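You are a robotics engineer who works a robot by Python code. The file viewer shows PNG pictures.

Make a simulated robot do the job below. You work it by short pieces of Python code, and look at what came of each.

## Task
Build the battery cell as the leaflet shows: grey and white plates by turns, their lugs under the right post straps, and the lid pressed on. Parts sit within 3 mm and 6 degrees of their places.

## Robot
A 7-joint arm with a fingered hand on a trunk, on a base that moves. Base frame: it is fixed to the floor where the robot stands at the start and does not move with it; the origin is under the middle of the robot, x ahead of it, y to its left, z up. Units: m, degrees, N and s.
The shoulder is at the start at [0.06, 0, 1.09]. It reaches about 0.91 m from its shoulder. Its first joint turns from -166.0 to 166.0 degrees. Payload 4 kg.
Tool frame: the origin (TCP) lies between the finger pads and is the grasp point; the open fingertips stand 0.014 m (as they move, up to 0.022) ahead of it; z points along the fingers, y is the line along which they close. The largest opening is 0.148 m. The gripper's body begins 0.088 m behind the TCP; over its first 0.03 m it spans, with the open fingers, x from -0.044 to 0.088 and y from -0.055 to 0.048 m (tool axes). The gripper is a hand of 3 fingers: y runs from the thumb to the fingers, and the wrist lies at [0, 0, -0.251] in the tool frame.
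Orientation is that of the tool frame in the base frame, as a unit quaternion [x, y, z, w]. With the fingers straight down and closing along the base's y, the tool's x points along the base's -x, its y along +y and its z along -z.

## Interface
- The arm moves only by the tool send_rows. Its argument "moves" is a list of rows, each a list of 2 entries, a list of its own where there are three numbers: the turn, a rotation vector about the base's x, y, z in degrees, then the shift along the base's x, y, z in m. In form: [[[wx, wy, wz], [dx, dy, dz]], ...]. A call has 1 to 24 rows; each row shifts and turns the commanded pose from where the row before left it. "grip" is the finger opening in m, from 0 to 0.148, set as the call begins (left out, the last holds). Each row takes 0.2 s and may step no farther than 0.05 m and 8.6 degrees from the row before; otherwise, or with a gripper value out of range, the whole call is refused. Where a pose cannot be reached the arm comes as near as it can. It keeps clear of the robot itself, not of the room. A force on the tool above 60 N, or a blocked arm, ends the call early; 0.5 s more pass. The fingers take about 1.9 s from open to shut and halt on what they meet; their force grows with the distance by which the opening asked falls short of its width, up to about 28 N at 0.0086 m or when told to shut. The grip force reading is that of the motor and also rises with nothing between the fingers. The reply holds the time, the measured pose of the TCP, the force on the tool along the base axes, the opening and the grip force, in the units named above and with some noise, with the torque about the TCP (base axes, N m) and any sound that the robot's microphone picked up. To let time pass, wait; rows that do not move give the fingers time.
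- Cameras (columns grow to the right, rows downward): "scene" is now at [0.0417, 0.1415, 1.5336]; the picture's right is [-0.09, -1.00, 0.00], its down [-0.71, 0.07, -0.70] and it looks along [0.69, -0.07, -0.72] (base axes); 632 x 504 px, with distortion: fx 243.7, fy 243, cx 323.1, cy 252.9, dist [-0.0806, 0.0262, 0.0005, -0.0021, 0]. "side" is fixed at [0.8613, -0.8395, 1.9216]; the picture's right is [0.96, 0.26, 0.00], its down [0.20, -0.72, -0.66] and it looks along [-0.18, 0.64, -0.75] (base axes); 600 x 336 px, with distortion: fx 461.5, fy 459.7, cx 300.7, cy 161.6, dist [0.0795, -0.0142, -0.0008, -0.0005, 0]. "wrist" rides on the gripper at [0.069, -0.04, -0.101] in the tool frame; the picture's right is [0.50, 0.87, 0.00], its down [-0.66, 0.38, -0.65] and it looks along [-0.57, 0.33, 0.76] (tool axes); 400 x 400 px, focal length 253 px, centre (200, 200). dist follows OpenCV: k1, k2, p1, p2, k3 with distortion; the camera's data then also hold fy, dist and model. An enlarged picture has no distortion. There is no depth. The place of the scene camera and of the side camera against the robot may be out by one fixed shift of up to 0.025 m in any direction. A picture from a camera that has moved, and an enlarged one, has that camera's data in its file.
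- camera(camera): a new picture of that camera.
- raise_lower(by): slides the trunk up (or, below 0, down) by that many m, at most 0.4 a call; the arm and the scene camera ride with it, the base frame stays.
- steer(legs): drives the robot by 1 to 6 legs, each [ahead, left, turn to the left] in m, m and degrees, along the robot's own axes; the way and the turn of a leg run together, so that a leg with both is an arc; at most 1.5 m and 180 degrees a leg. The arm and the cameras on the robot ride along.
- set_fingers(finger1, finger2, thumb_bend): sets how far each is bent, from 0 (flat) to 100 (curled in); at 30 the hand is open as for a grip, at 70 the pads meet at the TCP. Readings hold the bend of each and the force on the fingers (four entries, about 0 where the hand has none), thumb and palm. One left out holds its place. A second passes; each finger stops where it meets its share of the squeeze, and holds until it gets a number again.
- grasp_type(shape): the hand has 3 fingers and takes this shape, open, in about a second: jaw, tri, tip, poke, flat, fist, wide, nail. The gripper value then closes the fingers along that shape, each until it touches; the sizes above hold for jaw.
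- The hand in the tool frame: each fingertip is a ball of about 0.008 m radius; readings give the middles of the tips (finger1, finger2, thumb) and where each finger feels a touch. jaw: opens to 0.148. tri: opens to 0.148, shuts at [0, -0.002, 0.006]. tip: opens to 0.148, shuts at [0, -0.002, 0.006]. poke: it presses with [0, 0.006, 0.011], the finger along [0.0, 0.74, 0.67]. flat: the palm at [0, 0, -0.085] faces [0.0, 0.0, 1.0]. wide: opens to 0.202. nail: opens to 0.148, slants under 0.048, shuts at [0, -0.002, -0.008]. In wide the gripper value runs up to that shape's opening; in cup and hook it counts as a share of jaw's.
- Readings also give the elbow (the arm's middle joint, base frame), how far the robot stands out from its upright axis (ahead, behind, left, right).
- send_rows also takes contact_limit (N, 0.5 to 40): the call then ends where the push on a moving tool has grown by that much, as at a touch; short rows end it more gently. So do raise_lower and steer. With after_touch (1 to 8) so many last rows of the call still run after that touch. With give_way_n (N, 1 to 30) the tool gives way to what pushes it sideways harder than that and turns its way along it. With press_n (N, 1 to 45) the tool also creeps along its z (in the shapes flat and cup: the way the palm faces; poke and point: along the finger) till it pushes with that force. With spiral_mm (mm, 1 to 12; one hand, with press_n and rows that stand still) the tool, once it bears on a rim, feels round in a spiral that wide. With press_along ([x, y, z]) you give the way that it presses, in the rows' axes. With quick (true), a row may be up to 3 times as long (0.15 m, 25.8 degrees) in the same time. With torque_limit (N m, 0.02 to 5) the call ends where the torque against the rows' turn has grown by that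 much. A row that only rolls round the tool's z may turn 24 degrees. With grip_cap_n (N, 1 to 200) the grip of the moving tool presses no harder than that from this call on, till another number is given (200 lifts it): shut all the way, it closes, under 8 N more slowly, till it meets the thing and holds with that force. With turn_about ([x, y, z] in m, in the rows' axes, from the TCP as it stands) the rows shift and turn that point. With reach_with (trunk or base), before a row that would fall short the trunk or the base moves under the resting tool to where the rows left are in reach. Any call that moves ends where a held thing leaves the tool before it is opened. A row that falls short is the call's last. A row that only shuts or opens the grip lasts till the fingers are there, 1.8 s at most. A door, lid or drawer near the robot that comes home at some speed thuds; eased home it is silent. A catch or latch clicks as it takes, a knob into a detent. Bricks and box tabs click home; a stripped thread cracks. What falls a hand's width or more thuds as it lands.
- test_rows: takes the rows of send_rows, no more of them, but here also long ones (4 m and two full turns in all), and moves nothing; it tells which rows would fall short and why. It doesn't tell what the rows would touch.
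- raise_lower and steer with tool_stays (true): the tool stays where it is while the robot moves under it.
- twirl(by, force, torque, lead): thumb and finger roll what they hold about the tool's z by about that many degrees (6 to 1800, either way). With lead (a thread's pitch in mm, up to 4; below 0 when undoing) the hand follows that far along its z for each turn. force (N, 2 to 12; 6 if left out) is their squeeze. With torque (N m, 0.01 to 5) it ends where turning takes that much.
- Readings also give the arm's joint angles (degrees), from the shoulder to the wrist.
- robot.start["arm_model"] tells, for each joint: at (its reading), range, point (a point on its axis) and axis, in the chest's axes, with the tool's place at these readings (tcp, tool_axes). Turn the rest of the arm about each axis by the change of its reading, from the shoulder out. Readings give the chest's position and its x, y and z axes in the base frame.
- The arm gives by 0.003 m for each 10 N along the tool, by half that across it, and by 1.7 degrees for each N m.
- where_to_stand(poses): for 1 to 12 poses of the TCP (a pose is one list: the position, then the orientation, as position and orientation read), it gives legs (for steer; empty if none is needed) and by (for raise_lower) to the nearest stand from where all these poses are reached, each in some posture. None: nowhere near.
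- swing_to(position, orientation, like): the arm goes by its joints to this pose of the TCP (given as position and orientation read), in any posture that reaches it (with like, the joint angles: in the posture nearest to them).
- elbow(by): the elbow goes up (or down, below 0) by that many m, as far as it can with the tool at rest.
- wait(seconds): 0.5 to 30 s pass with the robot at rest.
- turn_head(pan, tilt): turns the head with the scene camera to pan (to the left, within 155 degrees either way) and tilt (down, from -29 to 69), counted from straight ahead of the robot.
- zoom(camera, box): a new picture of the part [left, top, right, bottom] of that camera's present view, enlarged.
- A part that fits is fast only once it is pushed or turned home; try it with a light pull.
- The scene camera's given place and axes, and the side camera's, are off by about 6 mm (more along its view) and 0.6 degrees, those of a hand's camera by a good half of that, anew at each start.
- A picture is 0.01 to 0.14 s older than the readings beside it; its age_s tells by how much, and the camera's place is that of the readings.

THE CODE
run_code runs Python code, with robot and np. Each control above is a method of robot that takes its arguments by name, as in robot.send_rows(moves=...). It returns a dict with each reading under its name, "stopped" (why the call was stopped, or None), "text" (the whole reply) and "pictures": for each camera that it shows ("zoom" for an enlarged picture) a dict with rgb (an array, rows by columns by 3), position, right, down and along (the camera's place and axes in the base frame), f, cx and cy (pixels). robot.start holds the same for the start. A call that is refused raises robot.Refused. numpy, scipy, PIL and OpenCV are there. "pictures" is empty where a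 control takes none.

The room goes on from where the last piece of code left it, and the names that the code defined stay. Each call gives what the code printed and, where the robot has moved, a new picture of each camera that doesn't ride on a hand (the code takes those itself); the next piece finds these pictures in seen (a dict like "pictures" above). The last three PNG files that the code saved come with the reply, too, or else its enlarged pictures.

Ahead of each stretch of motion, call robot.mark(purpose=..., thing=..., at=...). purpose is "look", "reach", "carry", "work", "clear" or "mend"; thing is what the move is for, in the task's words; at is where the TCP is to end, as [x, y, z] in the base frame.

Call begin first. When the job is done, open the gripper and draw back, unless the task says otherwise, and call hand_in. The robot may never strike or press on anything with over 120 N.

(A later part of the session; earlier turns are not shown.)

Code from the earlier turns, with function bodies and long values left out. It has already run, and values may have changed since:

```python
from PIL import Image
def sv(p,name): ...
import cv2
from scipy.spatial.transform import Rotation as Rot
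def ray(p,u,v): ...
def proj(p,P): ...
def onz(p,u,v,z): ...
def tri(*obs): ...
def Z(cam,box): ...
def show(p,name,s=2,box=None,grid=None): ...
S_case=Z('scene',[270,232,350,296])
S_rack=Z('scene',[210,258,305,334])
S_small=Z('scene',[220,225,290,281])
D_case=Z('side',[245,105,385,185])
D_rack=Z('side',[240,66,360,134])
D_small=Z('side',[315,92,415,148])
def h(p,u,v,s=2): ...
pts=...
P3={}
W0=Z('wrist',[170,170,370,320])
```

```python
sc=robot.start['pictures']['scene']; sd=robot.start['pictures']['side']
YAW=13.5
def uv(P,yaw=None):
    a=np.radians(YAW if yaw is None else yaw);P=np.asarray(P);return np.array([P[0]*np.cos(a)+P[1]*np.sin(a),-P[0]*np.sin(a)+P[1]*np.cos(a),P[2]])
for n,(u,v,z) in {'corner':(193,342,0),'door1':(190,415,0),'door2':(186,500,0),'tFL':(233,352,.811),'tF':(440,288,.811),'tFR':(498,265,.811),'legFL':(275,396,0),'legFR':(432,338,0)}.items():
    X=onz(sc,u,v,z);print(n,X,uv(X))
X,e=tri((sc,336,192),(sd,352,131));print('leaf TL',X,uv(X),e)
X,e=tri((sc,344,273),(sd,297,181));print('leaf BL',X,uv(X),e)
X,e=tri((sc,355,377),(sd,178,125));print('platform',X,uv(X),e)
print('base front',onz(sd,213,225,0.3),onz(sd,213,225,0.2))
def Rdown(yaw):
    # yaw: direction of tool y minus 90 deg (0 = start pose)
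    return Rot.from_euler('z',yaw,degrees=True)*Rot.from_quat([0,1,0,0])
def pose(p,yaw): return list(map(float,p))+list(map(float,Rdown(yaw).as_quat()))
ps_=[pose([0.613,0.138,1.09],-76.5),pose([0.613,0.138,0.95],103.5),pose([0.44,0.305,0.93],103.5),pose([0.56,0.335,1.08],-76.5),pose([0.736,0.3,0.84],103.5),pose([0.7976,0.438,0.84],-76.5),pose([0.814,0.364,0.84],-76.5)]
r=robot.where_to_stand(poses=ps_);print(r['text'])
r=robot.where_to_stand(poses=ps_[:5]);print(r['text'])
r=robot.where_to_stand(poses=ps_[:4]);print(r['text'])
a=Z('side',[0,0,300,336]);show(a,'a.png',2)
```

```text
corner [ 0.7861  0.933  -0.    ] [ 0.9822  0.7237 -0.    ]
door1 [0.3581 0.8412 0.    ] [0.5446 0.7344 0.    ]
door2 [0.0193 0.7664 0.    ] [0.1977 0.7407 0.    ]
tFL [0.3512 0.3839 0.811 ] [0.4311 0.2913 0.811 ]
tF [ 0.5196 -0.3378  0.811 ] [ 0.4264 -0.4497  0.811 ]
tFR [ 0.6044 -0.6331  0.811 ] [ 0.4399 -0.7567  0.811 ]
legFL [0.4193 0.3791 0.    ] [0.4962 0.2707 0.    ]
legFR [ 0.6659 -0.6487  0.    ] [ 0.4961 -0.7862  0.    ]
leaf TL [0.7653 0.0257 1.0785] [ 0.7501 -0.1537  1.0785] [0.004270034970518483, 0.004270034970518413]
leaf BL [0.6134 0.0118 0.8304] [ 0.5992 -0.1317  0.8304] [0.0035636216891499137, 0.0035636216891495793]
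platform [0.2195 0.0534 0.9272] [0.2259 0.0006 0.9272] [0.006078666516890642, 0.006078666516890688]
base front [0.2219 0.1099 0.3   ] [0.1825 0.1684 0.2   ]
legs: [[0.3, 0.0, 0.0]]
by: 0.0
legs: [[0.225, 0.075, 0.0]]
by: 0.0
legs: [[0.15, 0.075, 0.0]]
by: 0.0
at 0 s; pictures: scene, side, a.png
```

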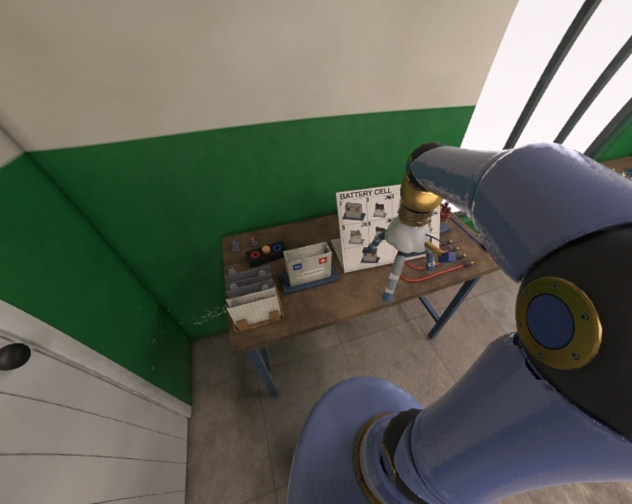

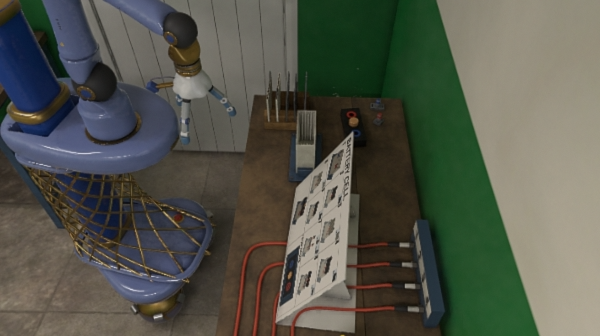

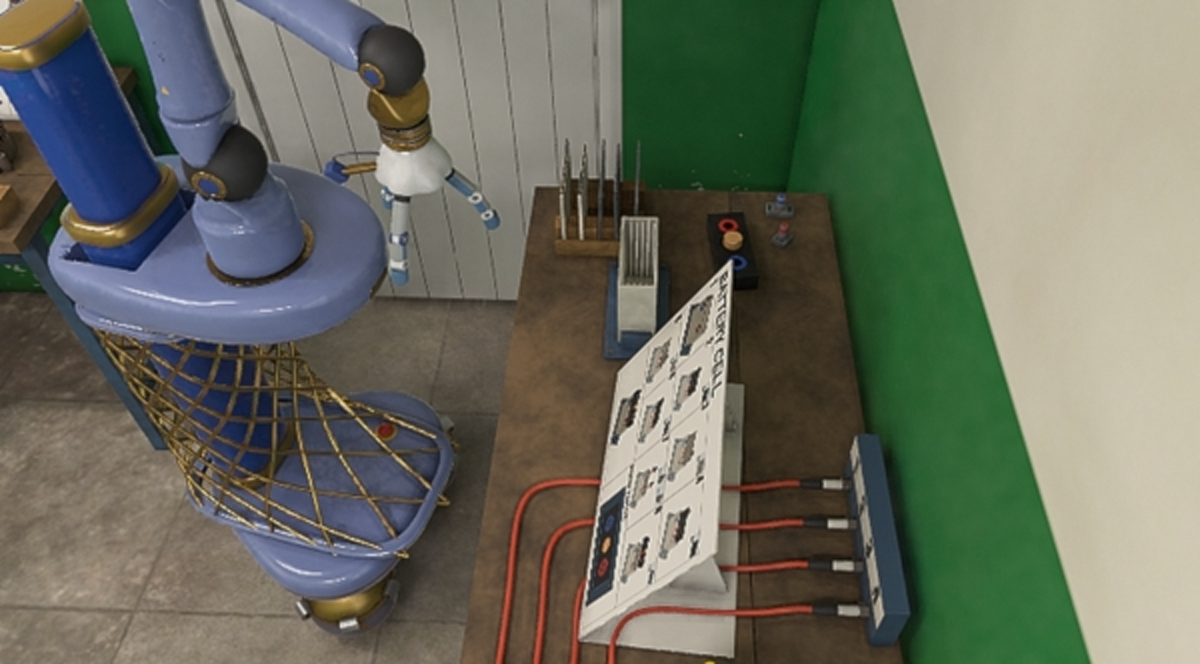

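```python
st=robot.start
Rt=Rot.from_quat(st['orientation']);tips=Rt.apply(st['fingertips'])+np.array(st['position'])
print(tips,proj(sc,tips),proj(sd,tips))
S_hand=Z('scene',[350,220,460,308]);D_hand=Z('side',[135,70,275,150])
def marks(p,P,name,s=2,r=None,box=None):
    im=cv2.resize(np.asarray(p['rgb']),None,fx=s,fy=s,interpolation=cv2.INTER_CUBIC)
    for X in np.atleast_2d(P):
        u,v=(proj(p,X)[0]+.5)*s-.5
        cv2.drawMarker(im,(int(round(u)),int(round(v))),(255,0,0),cv2.MARKER_CROSS,9,1)
        if r: cv2.circle(im,(int(round(u)),int(round(v))),int(r*p['f']*s/np.dot(X-p['position'],p['along'])),(255,255,0),1)
    if box is not None: im=im[box[1]:box[3],box[0]:box[2]]
    Image.fromarray(im).save(name)
marks(S_hand,tips,'a.png',r=.008);marks(D_hand,tips,'b.png',r=.008);marks(W0,np.array(list(P3.values())),'c.png',s=3)
```

```text
[[ 0.3237 -0.0181  1.0918]
 [ 0.4663 -0.0185  1.0917]
 [ 0.3949 -0.1423  1.0929]] [[384.2635 296.9927]
 [369.7306 250.5157]
 [426.1742 267.6359]] [[187.8839 106.4789]
 [238.2799 116.3685]
 [193.4568 143.5154]]
at 0 s; pictures: a.png, b.png, c.png
```

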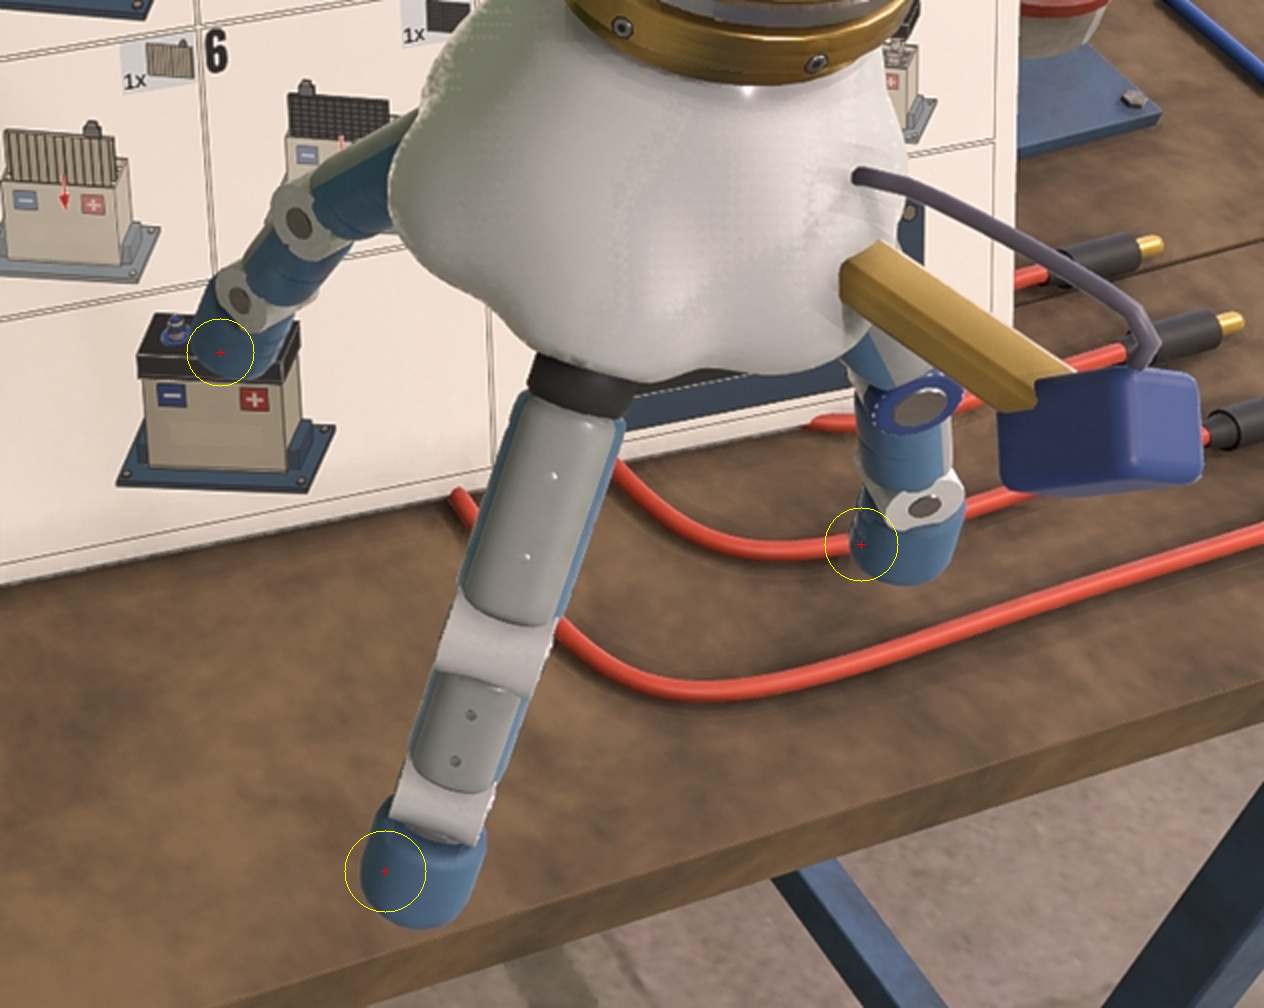

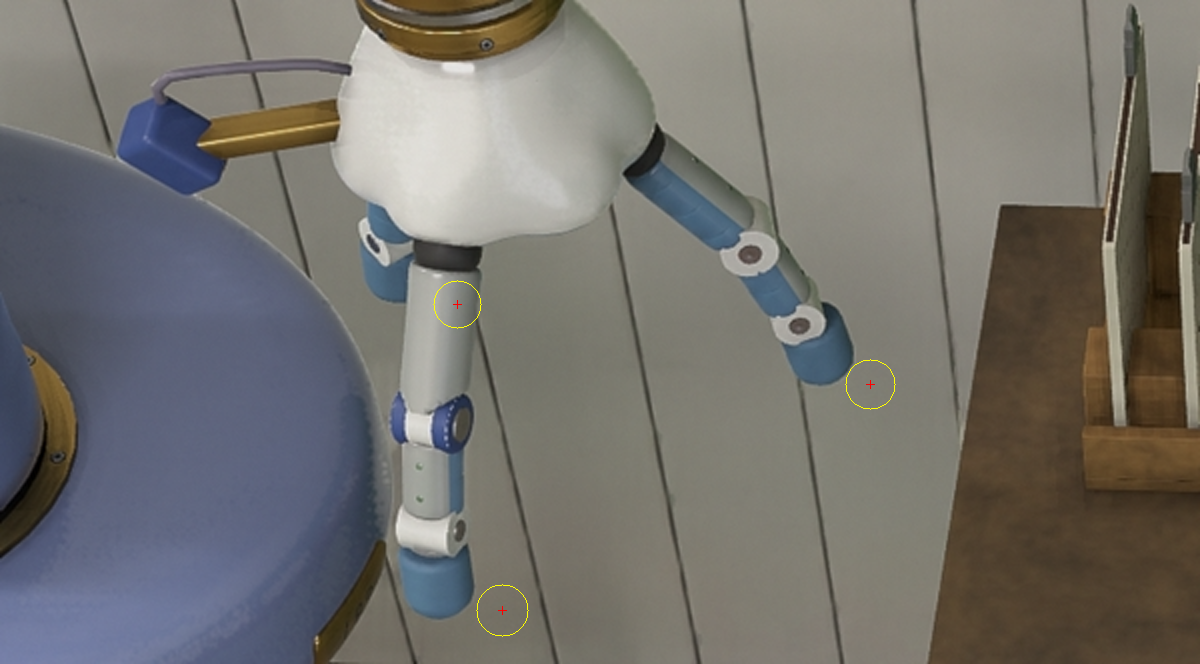

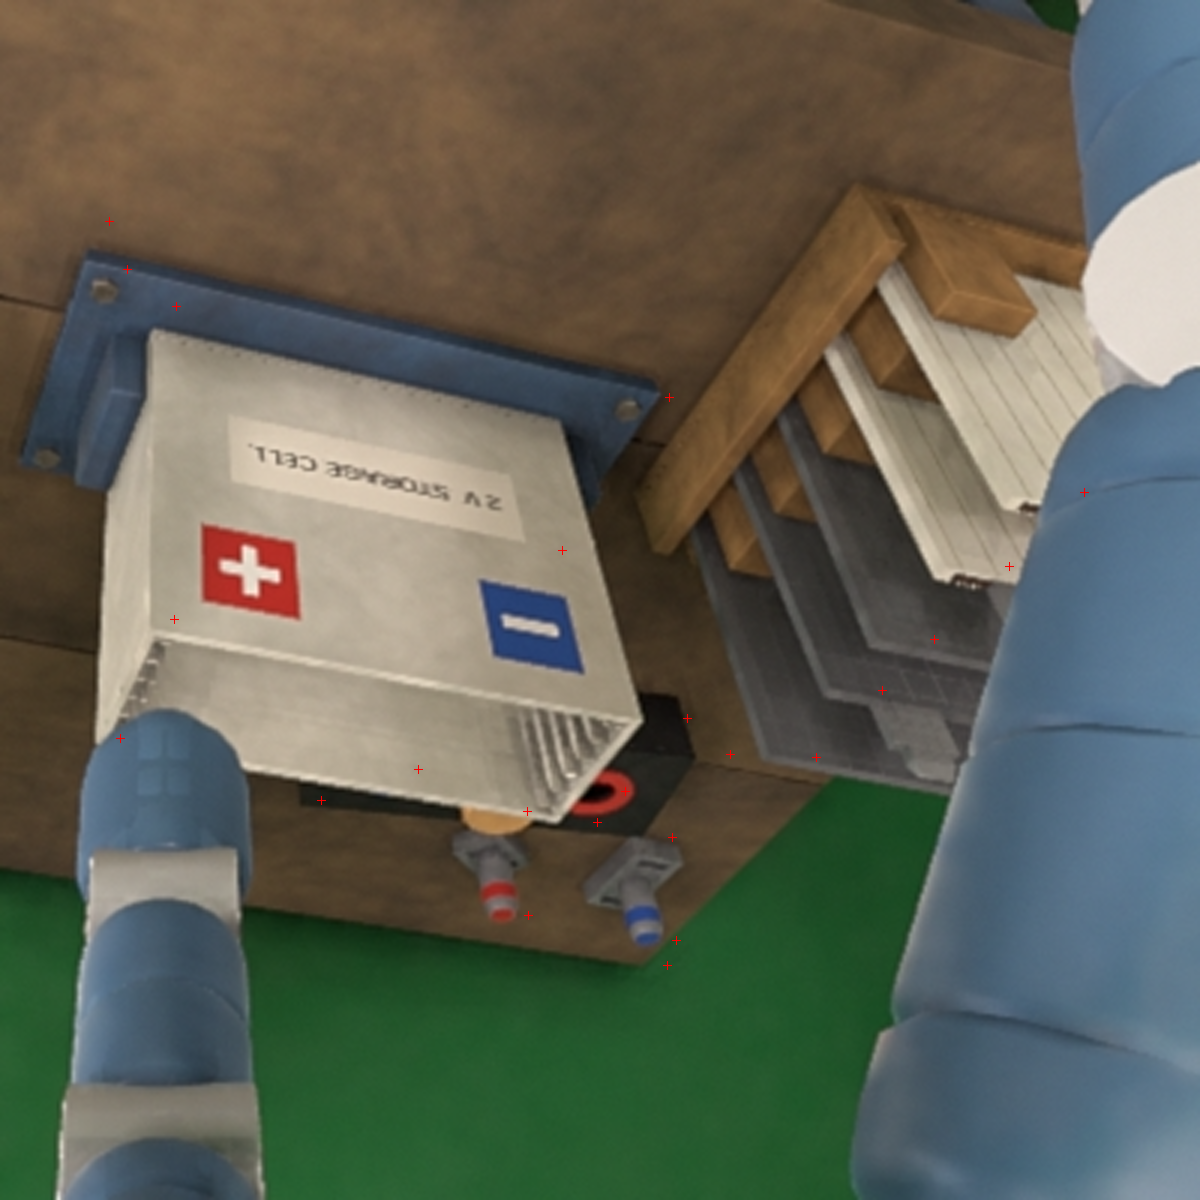

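```python
from scipy.optimize import least_squares
def corr(p,cam,V):
    # corrected camera dict; errors in the camera's own frame plus a common shift
    Rm=np.stack([p['right'],p['down'],p['along']],1)
    U,_,Vt=np.linalg.svd(Rm);Rm=U@Vt
    e=np.array([V[f'{cam}{i}'] for i in range(6)])
    R2=Rm@Rot.from_rotvec(np.radians(e[:3])).as_matrix()
    pos=np.asarray(p['position'])+Rm@e[3:]
    if cam!='w': pos=pos+np.array([V['sh0'],V['sh1'],V['sh2']])
    q=dict(p);q.update(position=pos,right=R2[:,0],down=R2[:,1],along=R2[:,2]);return q
V={};PR={}
def par(n,v,s=None):
    if n not in V: V[n]=float(v)
    if s is not None: PR[n]=(float(v),s)
for c,(a,b) in {'s':(.5,.005),'d':(.5,.005),'w':(.3,.003)}.items():
    for i in range(6): par(f'{c}{i}',0,a if i<3 else b)
for i in range(3): par(f'sh{i}',0,.015)
for n,v in dict(cx=.613,cy=.138,cz=.948,cyaw=13.5,cL=.15,cW=.056,cH=.128,tz=.811,bu=.041,bv=.0955,bz=.824,lx=.736,ly=.3,lz=.844,lyaw=20,lL=.157,lW=.063,lh=.045,pz=.937,pW=.142,postz=.85).items(): par(n,v)
def frame(x,y,z,yaw,a,b,c=0):
    t=np.radians(yaw);return np.array([x+a*np.cos(t)-b*np.sin(t),y+a*np.sin(t)+b*np.cos(t),z+c])
def C(V,a,b,c=0): return frame(V['cx'],V['cy'],V['cz'],V['cyaw'],a,b,c)
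def Ld(V,a,b,c=0): return frame(V['lx'],V['ly'],V['lz'],V['lyaw'],a,b,c)
M={}
for n,(a,b) in {'BL':(1,1),'BR':(1,-1),'FR':(-1,-1),'FL':(-1,1)}.items():
    M['c'+n]=lambda V,a=a,b=b:C(V,a*V['cW']/2,b*V['cL']/2)
    M['c'+n+'bot']=lambda V,a=a,b=b:C(V,a*V['cW']/2,b*V['cL']/2,-V['cH'])
    M['bolt'+n]=lambda V,a=a,b=b:C(V,a*V['bu'],b*V['bv'],V['bz']-V['cz'])
    M['lid'+n]=lambda V,a=a,b=b:Ld(V,a*V['lW']/2,b*V['lL']/2)
M['lidredhole']=lambda V:Ld(V,0,V['lh']);M['lidbluehole']=lambda V:Ld(V,0,-V['lh'])
par('capH',.015);M['cap']=lambda V:Ld(V,0,0,V['capH'])
for n in ['blue','red']:
    par(n+'x',P3[n][0]);par(n+'y',P3[n][1]);M[n]=lambda V,n=n:np.array([V[n+'x'],V[n+'y'],V['postz']])
for n in ['baseFRbot','tableBL']:
    par(n+'x',P3[n][0]);par(n+'y',P3[n][1]);M[n]=lambda V,n=n:np.array([V[n+'x'],V[n+'y'],V['tz']])
for n in ['W1','W2','G3','G4','G5']:
    q=uv(P3[n+'R'])-uv([.6133,.1377,0]);par(n+'u',q[0]);par(n+'v',q[1]+.071);par(n+'a',0,1.)
    for s,sg in (('R',-1),('L',1)):
        M[n+s]=lambda V,n=n,sg=sg:C(V,V[n+'u']-sg*V['pW']/2*np.sin(np.radians(V[n+'a'])),V[n+'v']+sg*V['pW']/2,V['pz']-V['cz'])
OBS=[]
def ob(cam,p,name,u,v,s=2,sig=1.):
    OBS.append((cam,{k:x for k,x in p.items() if k!='rgb'},name,(u+.5)/s-.5,(v+.5)/s-.5,sig/s))
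for k,o in pts.items():
    for cam,(p,u,v) in zip('sd',o): ob(cam,p,k,u,v,1,.6)
for n,(u,v) in dict(W1L=(235,657),G3L=(219,432),G5L=(205,238)).items(): ob('s',S_rack,n,u,v,2,1.2)
ob('s',S_case,'cFLbot',335,860)
for i,(a,b) in enumerate([((420,878),(389,276)),((244,336),(822,356)),((903,540),(437,587))]):
    M[f'tip0_{i}']=lambda V,X=tips[i].copy():X
    ob('s',S_hand,f'tip0_{i}',*a,2,8);ob('d',D_hand,f'tip0_{i}',*b,2,5)
for n,(u,v) in dict(cFR=(151,636),cFL=(641,719),cBL=(556,823),boltFR=(104,291),boltFL=(627,410),boltBR=(46,458),cFRbot=(151,329),cFLbot=(561,421),blue=(647,938),red=(502,913),tableBL=(641,966),G5R=(762,760),G4R=(826,696),G3R=(868,647),W2R=(938,580),W1R=(1005,510),lidFL=(694,755),lidBL=(643,835)).items(): ob('w',W0,n,u,v,3,2)
def solve(free=None,verbose=True,thr=2.5):
    names=[n for n in V if free is None or n in free]
    def res(x):
        W=dict(V);W.update(zip(names,x));r=[];cache={}
        for cam,p,n,u,v,sig in OBS:
            key=(cam,tuple(p['position']),tuple(p['along']),p['f'],p['cx'],p['cy'])
            if key not in cache: cache[key]=corr(p,cam,W)
            r+=list((proj(cache[key],M[n](W))[0]-(u,v))/sig)
        r+=[(W[n]-m)/s for n,(m,s) in PR.items()]
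        return np.array(r)
    o=least_squares(res,[V[n] for n in names],x_scale='jac',loss='soft_l1',f_scale=2)
    V.update(zip(names,map(float,o.x)));r=o.fun
    cov=np.linalg.pinv(o.jac.T@o.jac);SD.update(zip(names,np.sqrt(np.diag(cov))))
    if verbose:
        print('rms',np.sqrt(np.mean(r**2)))
        for i,ob_ in enumerate(OBS):
            if np.hypot(*r[2*i:2*i+2])>thr: print('  big',i,ob_[0],ob_[2],r[2*i:2*i+2].round(1))
SD={}
def pv(*pre): print(', '.join(f'{n}={V[n]:.4f}±{SD.get(n,0):.4f}' for n in V if not pre or n.startswith(pre)))
solve();pv()
```

```text
rms 0.8748407816146785
  big 30 s lidFL [-1.8 -5.2]
  big 60 w cFR [-2.2 -2.5]
  big 61 w cFL [-1.1  2.3]
s0=-0.0703±0.0894, s1=0.3478±0.1495, s2=-0.0553±0.1346, s3=0.0014±0.0043, s4=-0.0024±0.0044, s5=-0.0007±0.0039, d0=0.0765±0.0946, d1=0.1593±0.1448, d2=-0.1837±0.1462, d3=0.0006±0.0042, d4=0.0008±0.0040, d5=0.0045±0.0049, w0=-0.0123±0.1096, w1=-0.0294±0.1595, w2=0.0643±0.1613, w3=0.0040±0.0013, w4=-0.0056±0.0012, w5=-0.0025±0.0014, sh0=0.0099±0.0039, sh1=0.0067±0.0039, sh2=-0.0145±0.0047, cx=0.6260±0.0017, cy=0.1403±0.0016, cz=0.9357±0.0014, cyaw=13.2578±0.1929, cL=0.1504±0.0008, cW=0.0558±0.0004, cH=0.1272±0.0008, tz=0.8001±0.0020, bu=0.0409±0.0003, bv=0.0955±0.0005, bz=0.8113±0.0019, lx=0.7479±0.0024, ly=0.3017±0.0025, lz=0.8322±0.0019, lyaw=20.1325±0.2145, lL=0.1564±0.0008, lW=0.0621±0.0005, lh=0.0449±0.0003, pz=0.9236±0.0014, pW=0.1424±0.0008, postz=0.8385±0.0019, capH=0.0149±0.0004, bluex=0.8096±0.0029, bluey=0.4393±0.0032, redx=0.8260±0.0029, redy=0.3657±0.0029, baseFRbotx=0.6019±0.0015, baseFRboty=0.0277±0.0013, tableBLx=0.8845±0.0034, tableBLy=0.5127±0.0037, W1u=-0.1288±0.0007, W1v=0.2044±0.0010, W1a=-0.3007±0.1765, W2u=-0.0993±0.0006, W2v=0.2042±0.0010, W2a=-0.0015±0.1645, G3u=-0.0667±0.0005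, G3v=0.2042±0.0010, G3a=-0.0701±0.1895, G4u=-0.0424±0.0004, G4v=0.2041±0.0010, G4a=0.1513±0.1734, G5u=-0.0071±0.0004, G5v=0.2043±0.0010, G5a=-0.1351±0.2078
at 0 s; pictures: none, as the robot has not moved
```

```python
YAW=V['cyaw']
scc=corr(sc,'s',V);sdc=corr(sd,'d',V)
b=Z('side',[70,170,250,330]);l=Z('scene',[215,320,335,410])
# overlay circles around base
def ring(r,z,c=(0,0)): return np.array([[c[0]+r*np.cos(t),c[1]+r*np.sin(t),z] for t in np.radians(np.arange(0,360,10))])
marks(corr(b,'d',V),np.vstack([ring(.26,.06)]),'a.png')
marks(corr(b,'d',V),np.vstack([ring(.24,.30)]),'b.png')
show(l,'c.png')
for n,(u,v,z) in {'door1':(190,415,0),'door2':(186,500,0),'tFL':(233,352,.8),'tF':(440,288,.8),'legFL':(275,396,0)}.items():
    X=onz(scc,u,v,z);print(n,X,uv(X))
print(uv([V['bluex'],V['bluey'],0]),uv([V['redx'],V['redy'],0]),uv(C(V,0,0)))
```

```text
door1 [0.3657 0.8305 0.    ] [0.5464 0.7245 0.    ]
door2 [0.0302 0.758  0.    ] [0.2032 0.7308 0.    ]
tFL [0.3607 0.3834 0.8   ] [0.439  0.2905 0.8   ]
tF [ 0.5279 -0.338   0.8   ] [ 0.4363 -0.4501  0.8   ]
legFL [0.4251 0.3733 0.    ] [0.4994 0.2658 0.    ]
[0.8888 0.2419 0.    ] [0.8878 0.1665 0.    ] [ 0.6415 -0.007   0.9357]
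at 0 s; pictures: a.png, b.png, c.png
```

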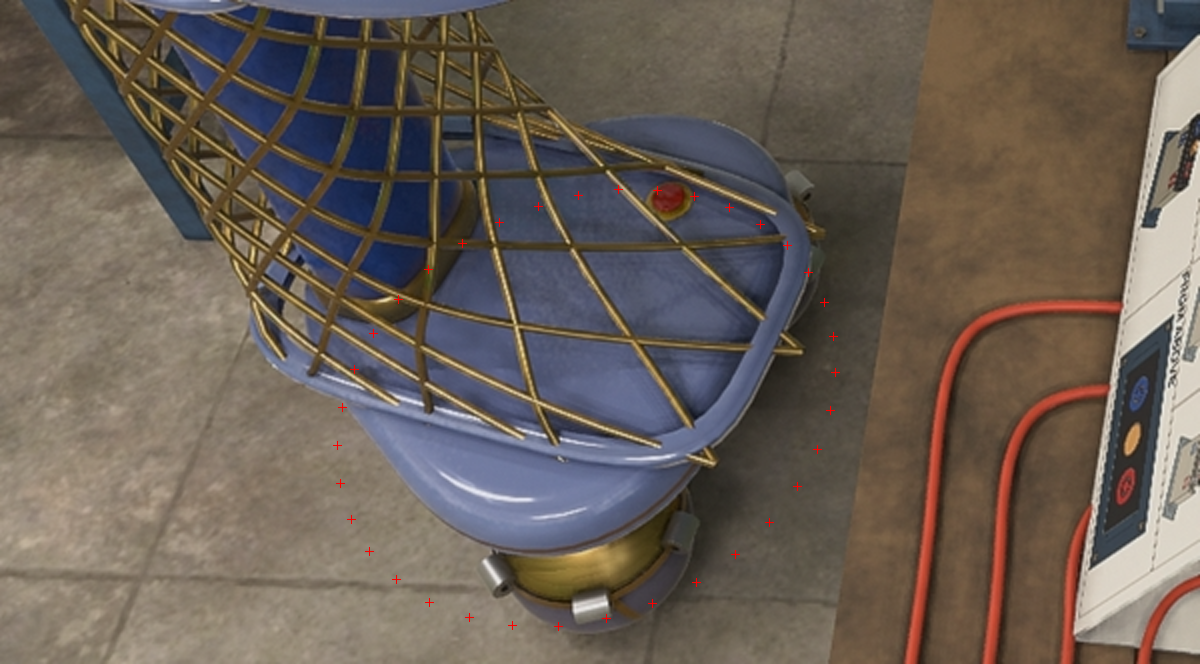

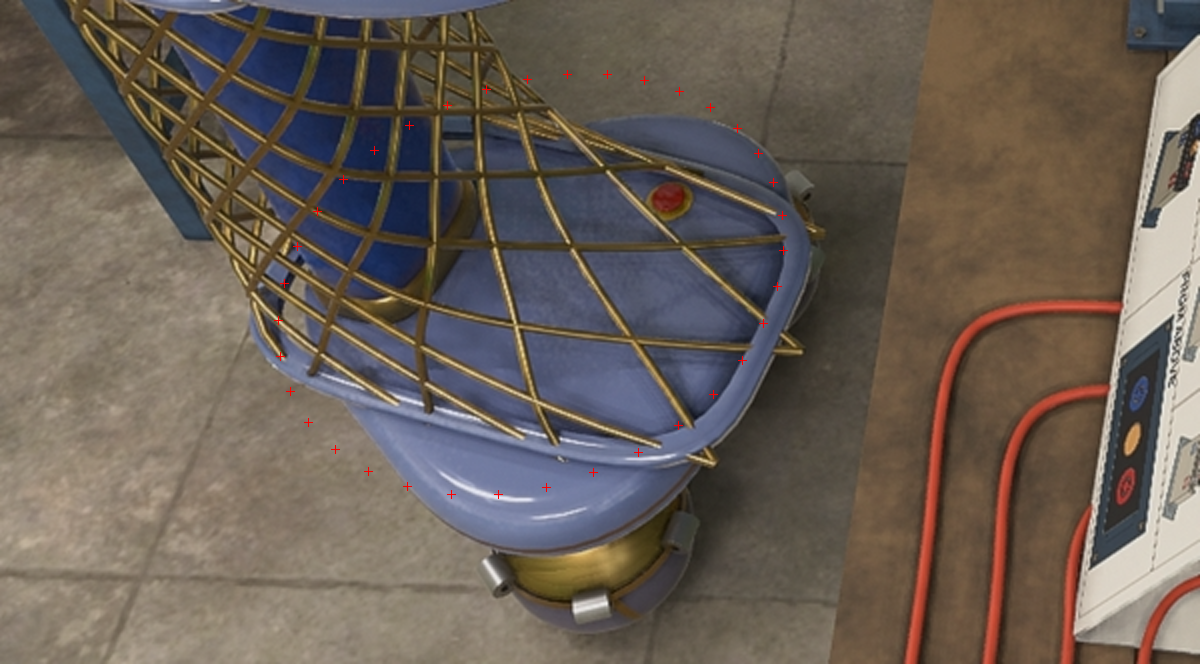

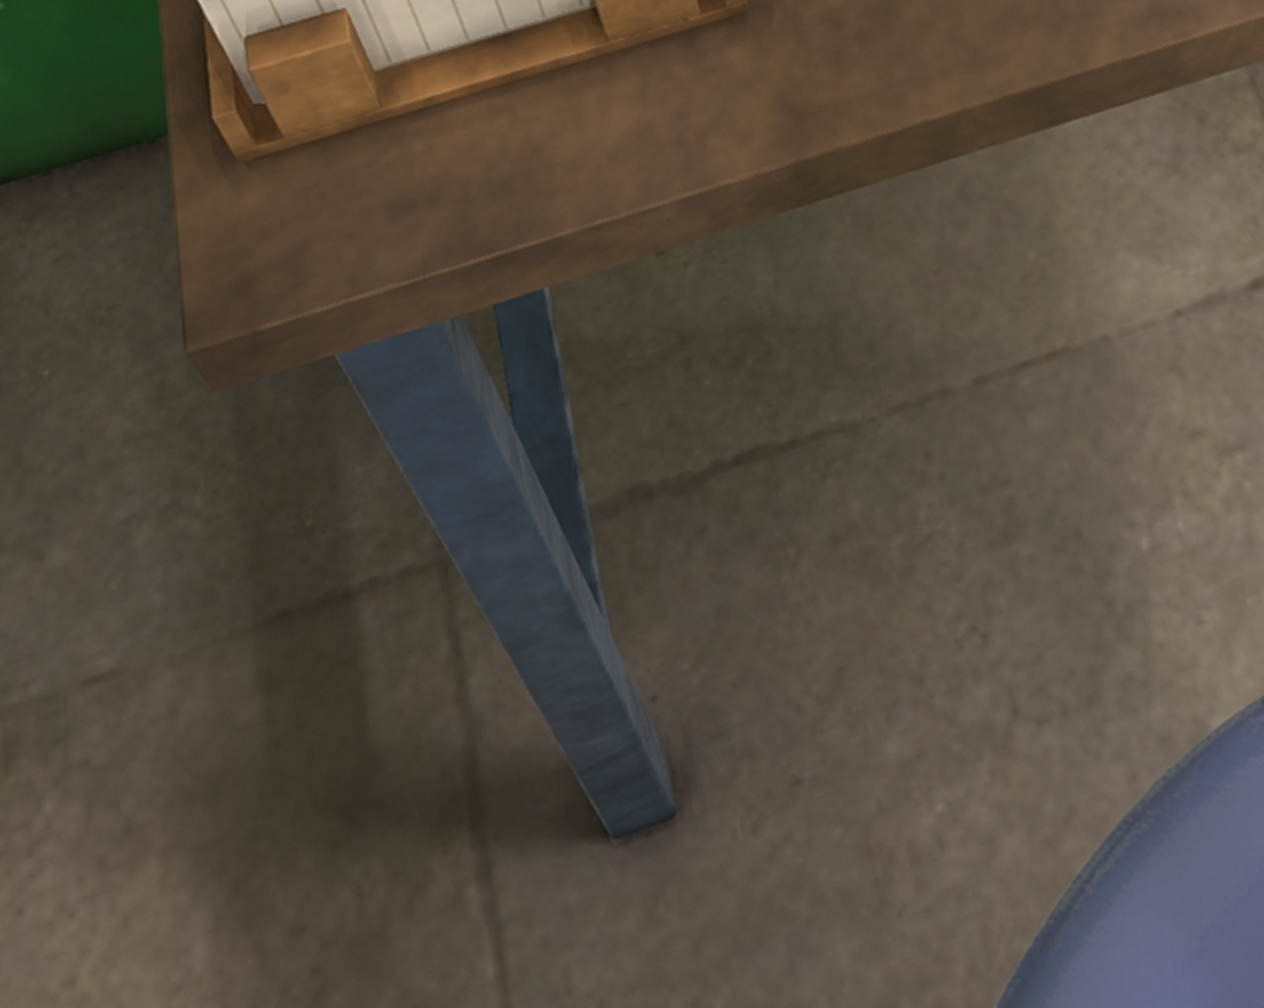

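```python
o,d=ray(scc,15,355);t=(0.675-uv(o)[1])/uv(d)[1];print('knob',o+t*d,uv(o+t*d))
FR=V['cyaw']-90; BK=V['cyaw']+90
def test_seq(seq,base):
    p=np.array(st['position']);y=0;rows=[]
    for P,yaw in seq:
        P=np.array(P)-[base[0],base[1],0]
        rows.append([[0,0,float(yaw-y)],list(map(float,P-p))]);p=P;y=yaw
    return robot.test_rows(moves=rows)
G=lambda n,z:np.r_[C(V,V[n+'u'],V[n+'v'])[:2],z]
Cc=lambda z:np.r_[C(V,0,0)[:2],z]
for base in [(0.131,0.339),(0.15,0.26)]:
    seq=[(G('G5',1.0),FR),(G('G5',.91),FR),(G('G5',1.08),FR),(Cc(1.08),FR),(Cc(.95),FR),(G('W1',1.0),FR),(G('W1',.91),FR),(G('W1',1.08),FR),(Cc(1.08),FR-90),(Cc(1.08),FR-180),(Cc(.95),FR-180),(G('G4',1.0),FR-180),(G('G4',.91),FR-180),(G('G4',1.08),FR-180),(Cc(1.08),FR-90),(Cc(1.08),FR),([V['bluex'],V['bluey'],.9],FR),([V['bluex'],V['bluey'],.825],FR),([V['redx'],V['redy'],.825],FR)]
    r=test_seq(seq,base);print(base,r['text'])
```

```text
knob [0.2961 0.7633 1.024 ] [0.4633 0.675  1.024 ]
(0.131, 0.339) every row is in reach
fingertips at the last pose, as now bent (base frame): [[0.719, 0.104, 0.82], [0.751, -0.034, 0.82], [0.615, 0.007, 0.82]]
(0.15, 0.26) every row is in reach
fingertips at the last pose, as now bent (base frame): [[0.7, 0.183, 0.82], [0.732, 0.045, 0.82], [0.596, 0.086, 0.82]]
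at 0 s; pictures: scene, side
```

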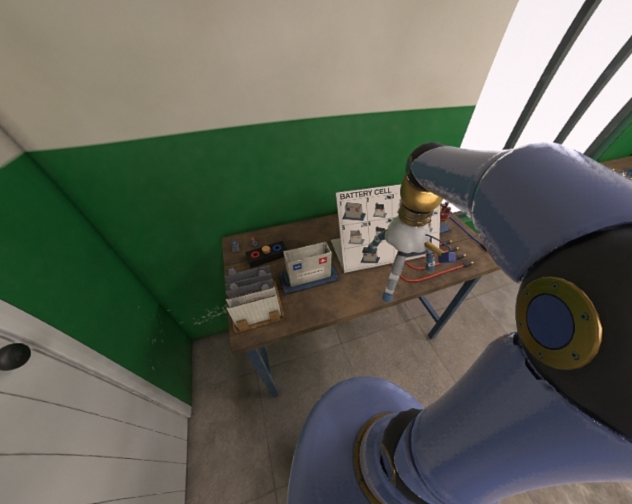

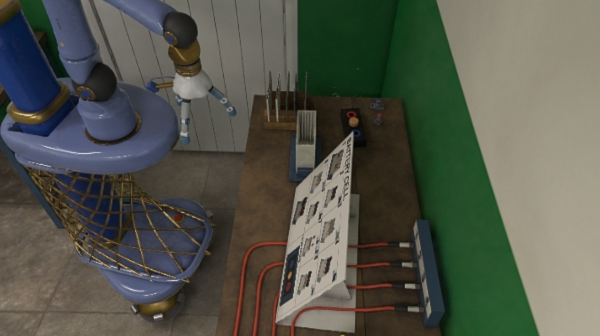

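```python
robot.mark(purpose='reach',thing='grey plate',at=[0.528,0.275,1.098])
r=robot.steer(legs=[[0.133,0.335,0.0]]);print(r['text'])
```

```text
time: 2.4
position: [0.5247, 0.2823, 1.0995]
orientation: [0.002, 1.0, 0.0, 0.0]
ft_force: [-0.2, -0.2, 0.1]
moment: [0.03, -0.01, -0.01]
finger_gap: 0.1477
grasp_force: 0.1
shape: jaw
bend: [30.0, 30.0, 30.0]
finger forces: [0.0, 0.1, 0.0, 0.0, 0.0, 0.0]
fingertips: [[0.0712, 0.0412, 0.0066], [-0.0714, 0.0411, 0.0064], [-0.0003, -0.0828, 0.0051]]
joint angles: [-7.0, -2.1, -16.8, 112.3, -0.7, 69.7, -99.6]
elbow: [0.2127, 0.3378, 1.4271]
trunk travel left (down, up): [-0.525, 0.065]
robot x, y, heading: [0.1322, 0.3427, -0.1]
stands out: [0.477, 0.339, 0.327, 0.328]
chest position: [0.1293, 0.3439, 1.0899]
chest axes: [[1.0, -0.0038, 0.0003], [0.0038, 1.0, 0.0001], [-0.0003, -0.0001, 1.0]]
head pan, tilt: [-5.4, 45.8]
at 2 s; pictures: scene, side
```

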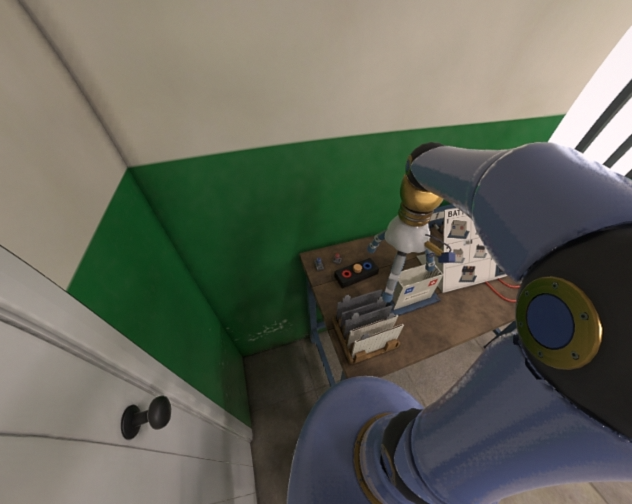

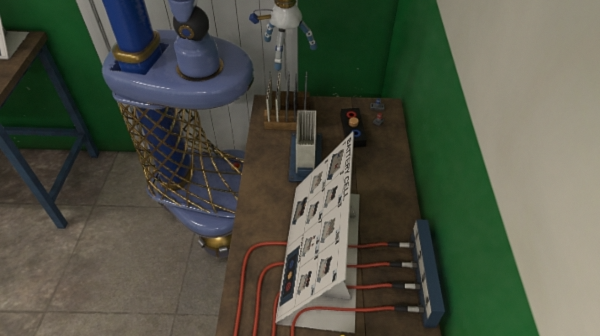

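```python
r1=r
W1p=robot.camera(camera='wrist')['pictures']['wrist']
S1a=Z('scene',[325,280,425,365]);S1b=Z('scene',[305,240,385,300])
allP=lambda:np.array([M[n](V) for n in M if not n.startswith('tip')])
marks(corr(W1p,'w',V),allP(),'a.png',s=3);marks(corr(S1a,'s',V),allP(),'b.png');marks(corr(S1b,'s',V),allP(),'c.png')
```

```text
at 2 s; pictures: a.png, b.png, c.png
```

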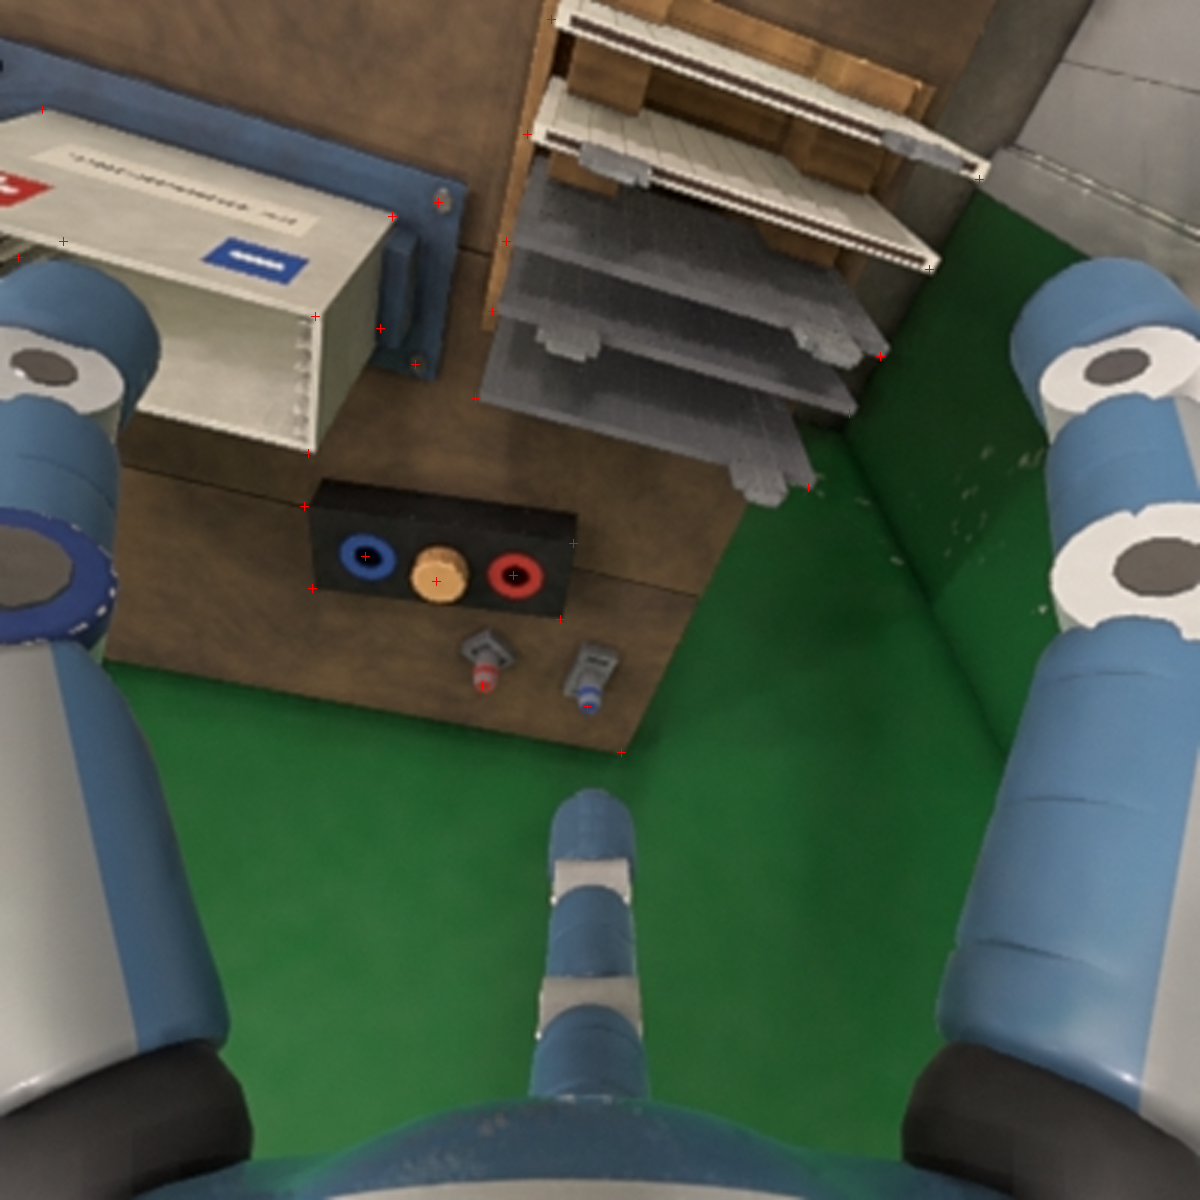

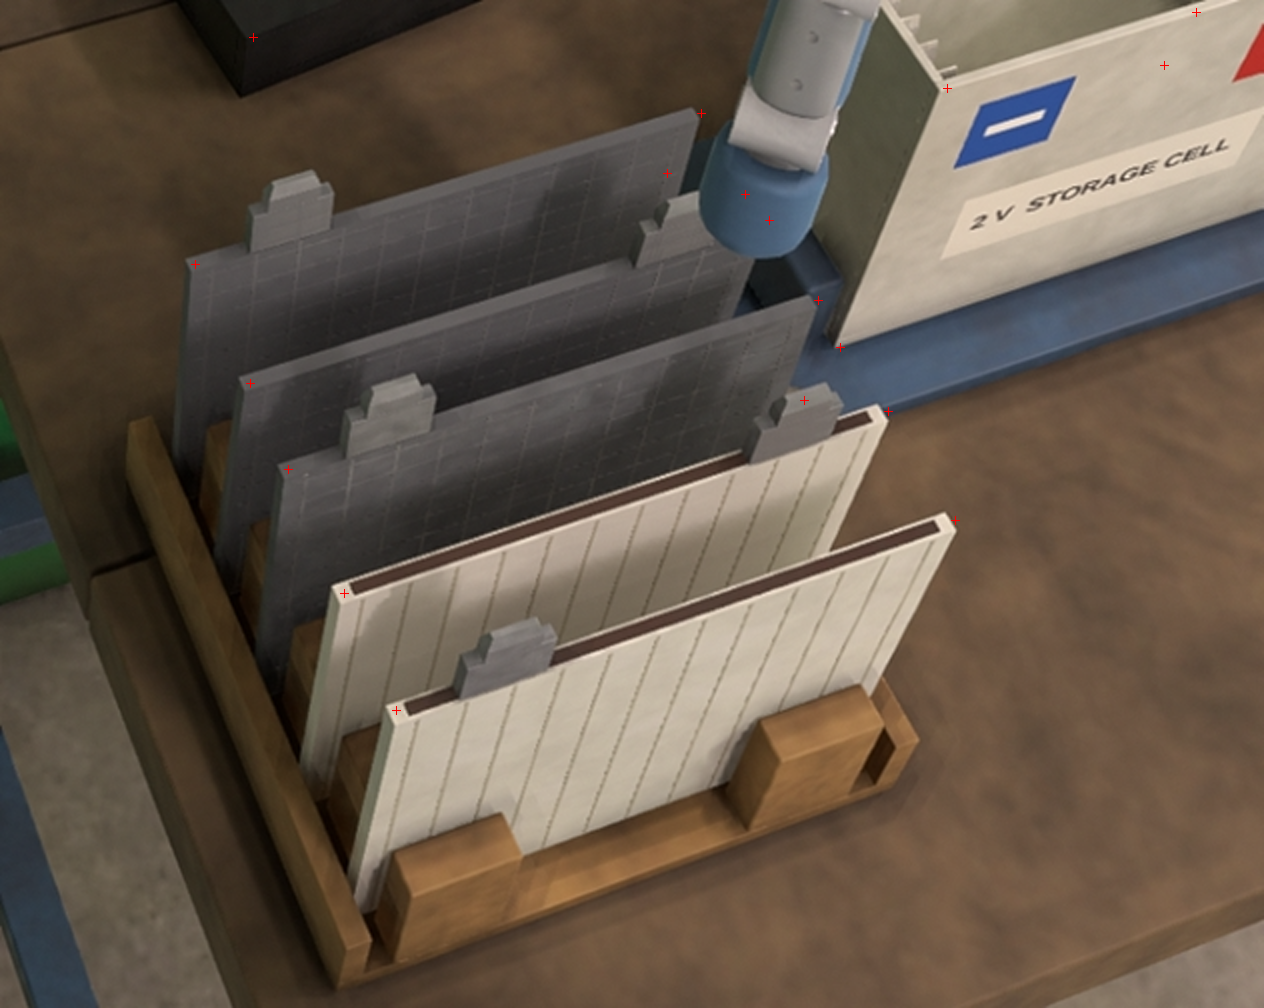

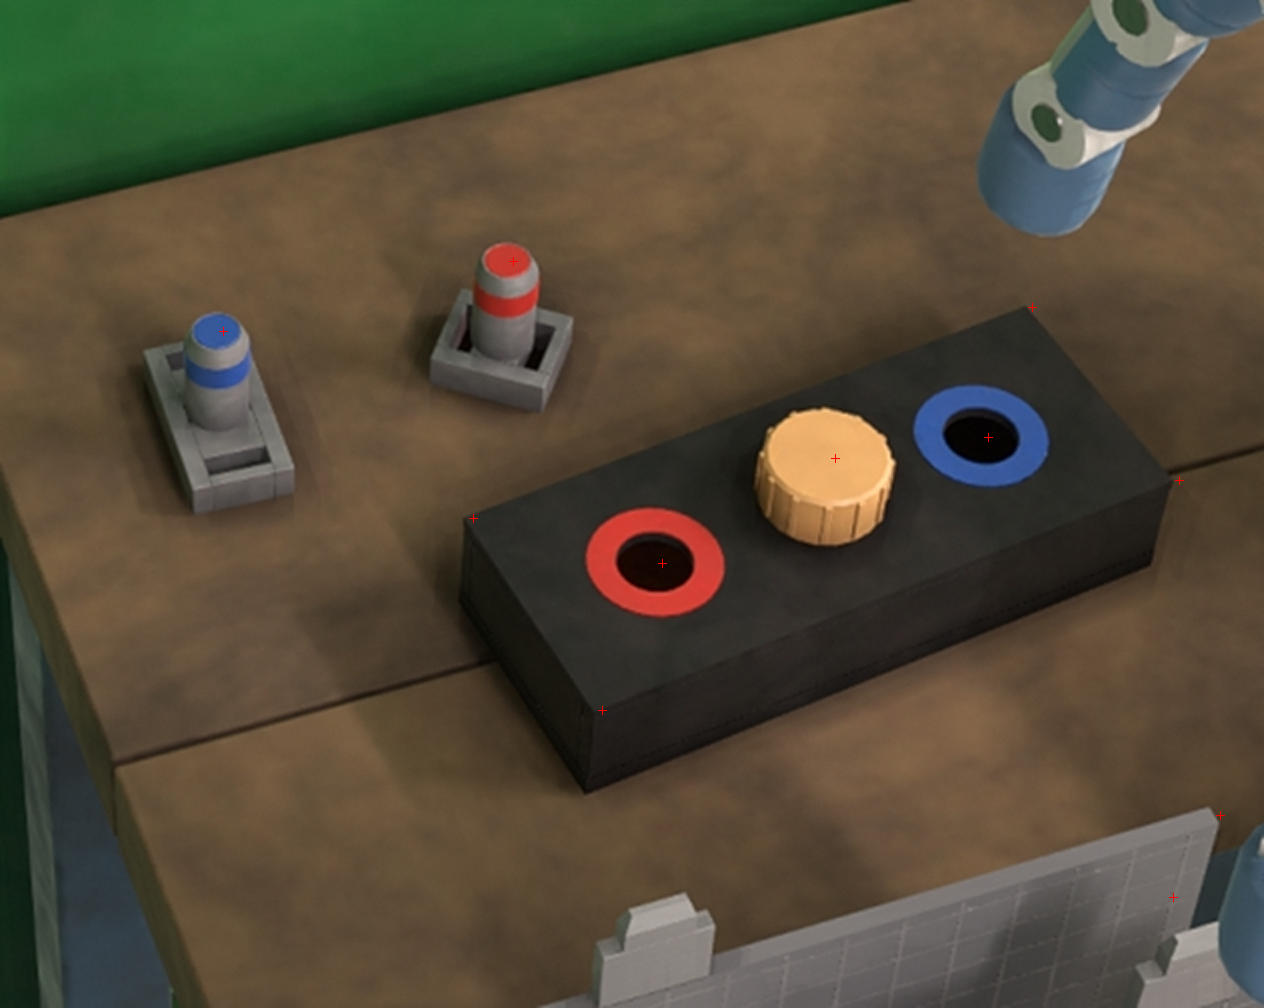

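```python
for n,(u,v) in dict(G5L=(188,263),G5R=(696,113),G4L=(243,381),G3L=(281,468),G3R=(811,299),W2L=(337,592),W2R=(882,411),W1L=(391,711),W1R=(950,520),cFL=(941,86),cFLbot=(835,347)).items(): ob('s',S1a,n,u,v,2,1.5)
for n,(u,v) in dict(blue=(216,331),red=(507,260),lidBL=(465,518),lidBR=(1027,306),lidFR=(1172,480),lidFL=(594,712),lidredhole=(655,562),lidbluehole=(981,436),cap=(827,458)).items(): ob('s',S1b,n,u,v,2,1.5)
for n,(u,v) in dict(W1R=(559,17),W1L=(988,172),W2R=(533,131),W2L=(937,263),G3R=(512,238),G3L=(888,352),G4L=(857,408),G5R=(480,396),G5L=(815,484),cFL=(321,312),cBL=(313,452),cFLbot=(397,213),boltFL=(443,200),boltBL=(419,362),lidbluehole=(368,556),lidredhole=(516,576),cap=(439,581),red=(485,685),blue=(589,707),tableBL=(623,754)).items(): ob('w',W1p,n,u,v,3,2.5)
OBS[:]=[o for i,o in enumerate(OBS) if i!=30]
solve();pv()
for i in range(4):
    q=robot.camera(camera='wrist');p=q['pictures']['wrist'];print(p['position'],p['along'],p['right'],q.get('position'),q.get('orientation'))
print(q.keys());print(q['text'])
print(S1a['position'],S1b['position'],S1a['along'],S1b['along'],W1p['position'])
```

```text
rms 0.7632952161970773
  big 59 w cFR [-1.9 -3.4]
  big 72 w G3R [ 2.8 -0.4]
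  big 74 w W1R [ 2.1 -2.1]
s0=0.0008±0.0773, s1=0.2539±0.0575, s2=-0.1044±0.0232, s3=0.0007±0.0036, s4=-0.0005±0.0037, s5=-0.0018±0.0037, d0=0.0981±0.0861, d1=0.1743±0.0825, d2=-0.2866±0.0593, d3=0.0019±0.0037, d4=0.0019±0.0037, d5=0.0022±0.0037, w0=0.0528±0.0868, w1=0.1723±0.0899, w2=-0.0877±0.0757, w3=0.0026±0.0011, w4=-0.0039±0.0010, w5=-0.0017±0.0011, sh0=0.0096±0.0038, sh1=0.0058±0.0036, sh2=-0.0126±0.0037, cx=0.6268±0.0009, cy=0.1417±0.0008, cz=0.9354±0.0010, cyaw=13.3444±0.0703, cL=0.1510±0.0002, cW=0.0560±0.0003, cH=0.1276±0.0004, tz=0.7995±0.0012, bu=0.0411±0.0002, bv=0.0959±0.0002, bz=0.8107±0.0011, lx=0.7491±0.0010, ly=0.3041±0.0009, lz=0.8317±0.0011, lyaw=20.1391±0.0960, lL=0.1572±0.0003, lW=0.0622±0.0003, lh=0.0450±0.0002, pz=0.9233±0.0010, pW=0.1431±0.0001, postz=0.8380±0.0012, capH=0.0147±0.0003, bluex=0.8107±0.0010, bluey=0.4423±0.0009, redx=0.8273±0.0010, redy=0.3683±0.0009, baseFRbotx=0.6027±0.0010, baseFRboty=0.0286±0.0009, tableBLx=0.8860±0.0011, tableBLy=0.5162±0.0010, W1u=-0.1296±0.0003, W1v=0.2050±0.0003, W1a=-0.1311±0.1397, W2u=-0.0998±0.0003, W2v=0.2049±0.0003, W2a=0.0535±0.1348, G3u=-0.0670±0.0003, G3v=0.2050±0.0002, G3a=-0.0092±0.1503, G4u=-0.0426±0.0003, G4v=0.2049±0.0002, G4a=0.1604±0.1661, G5u=-0.0073±0.0003, G5v=0.2051±0.0002, G5a=-0.1214±0.1609
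[0.4555 0.244  1.1999] [ 0.5681  0.3251 -0.756 ] [-0.4966  0.868   0.0001] None None
[0.4555 0.244  1.1999] [ 0.5681  0.3251 -0.756 ] [-0.4966  0.868   0.0001] None None
[0.4555 0.244  1.1999] [ 0.5681  0.3251 -0.756 ] [-0.4966  0.868   0.0001] None None
[0.4555 0.244  1.1999] [ 0.5681  0.3251 -0.756 ] [-0.4966  0.868   0.0001] None None
dict_keys(['stopped', 'text', 'taken', 'pictures'])
taken
[0.1714 0.486  1.5337] [0.1714 0.486  1.5337] [ 0.6937 -0.0679 -0.7171] [ 0.6937 -0.0679 -0.7171] [0.4555 0.244  1.1999]
at 2 s; pictures: none, as the robot has not moved
```

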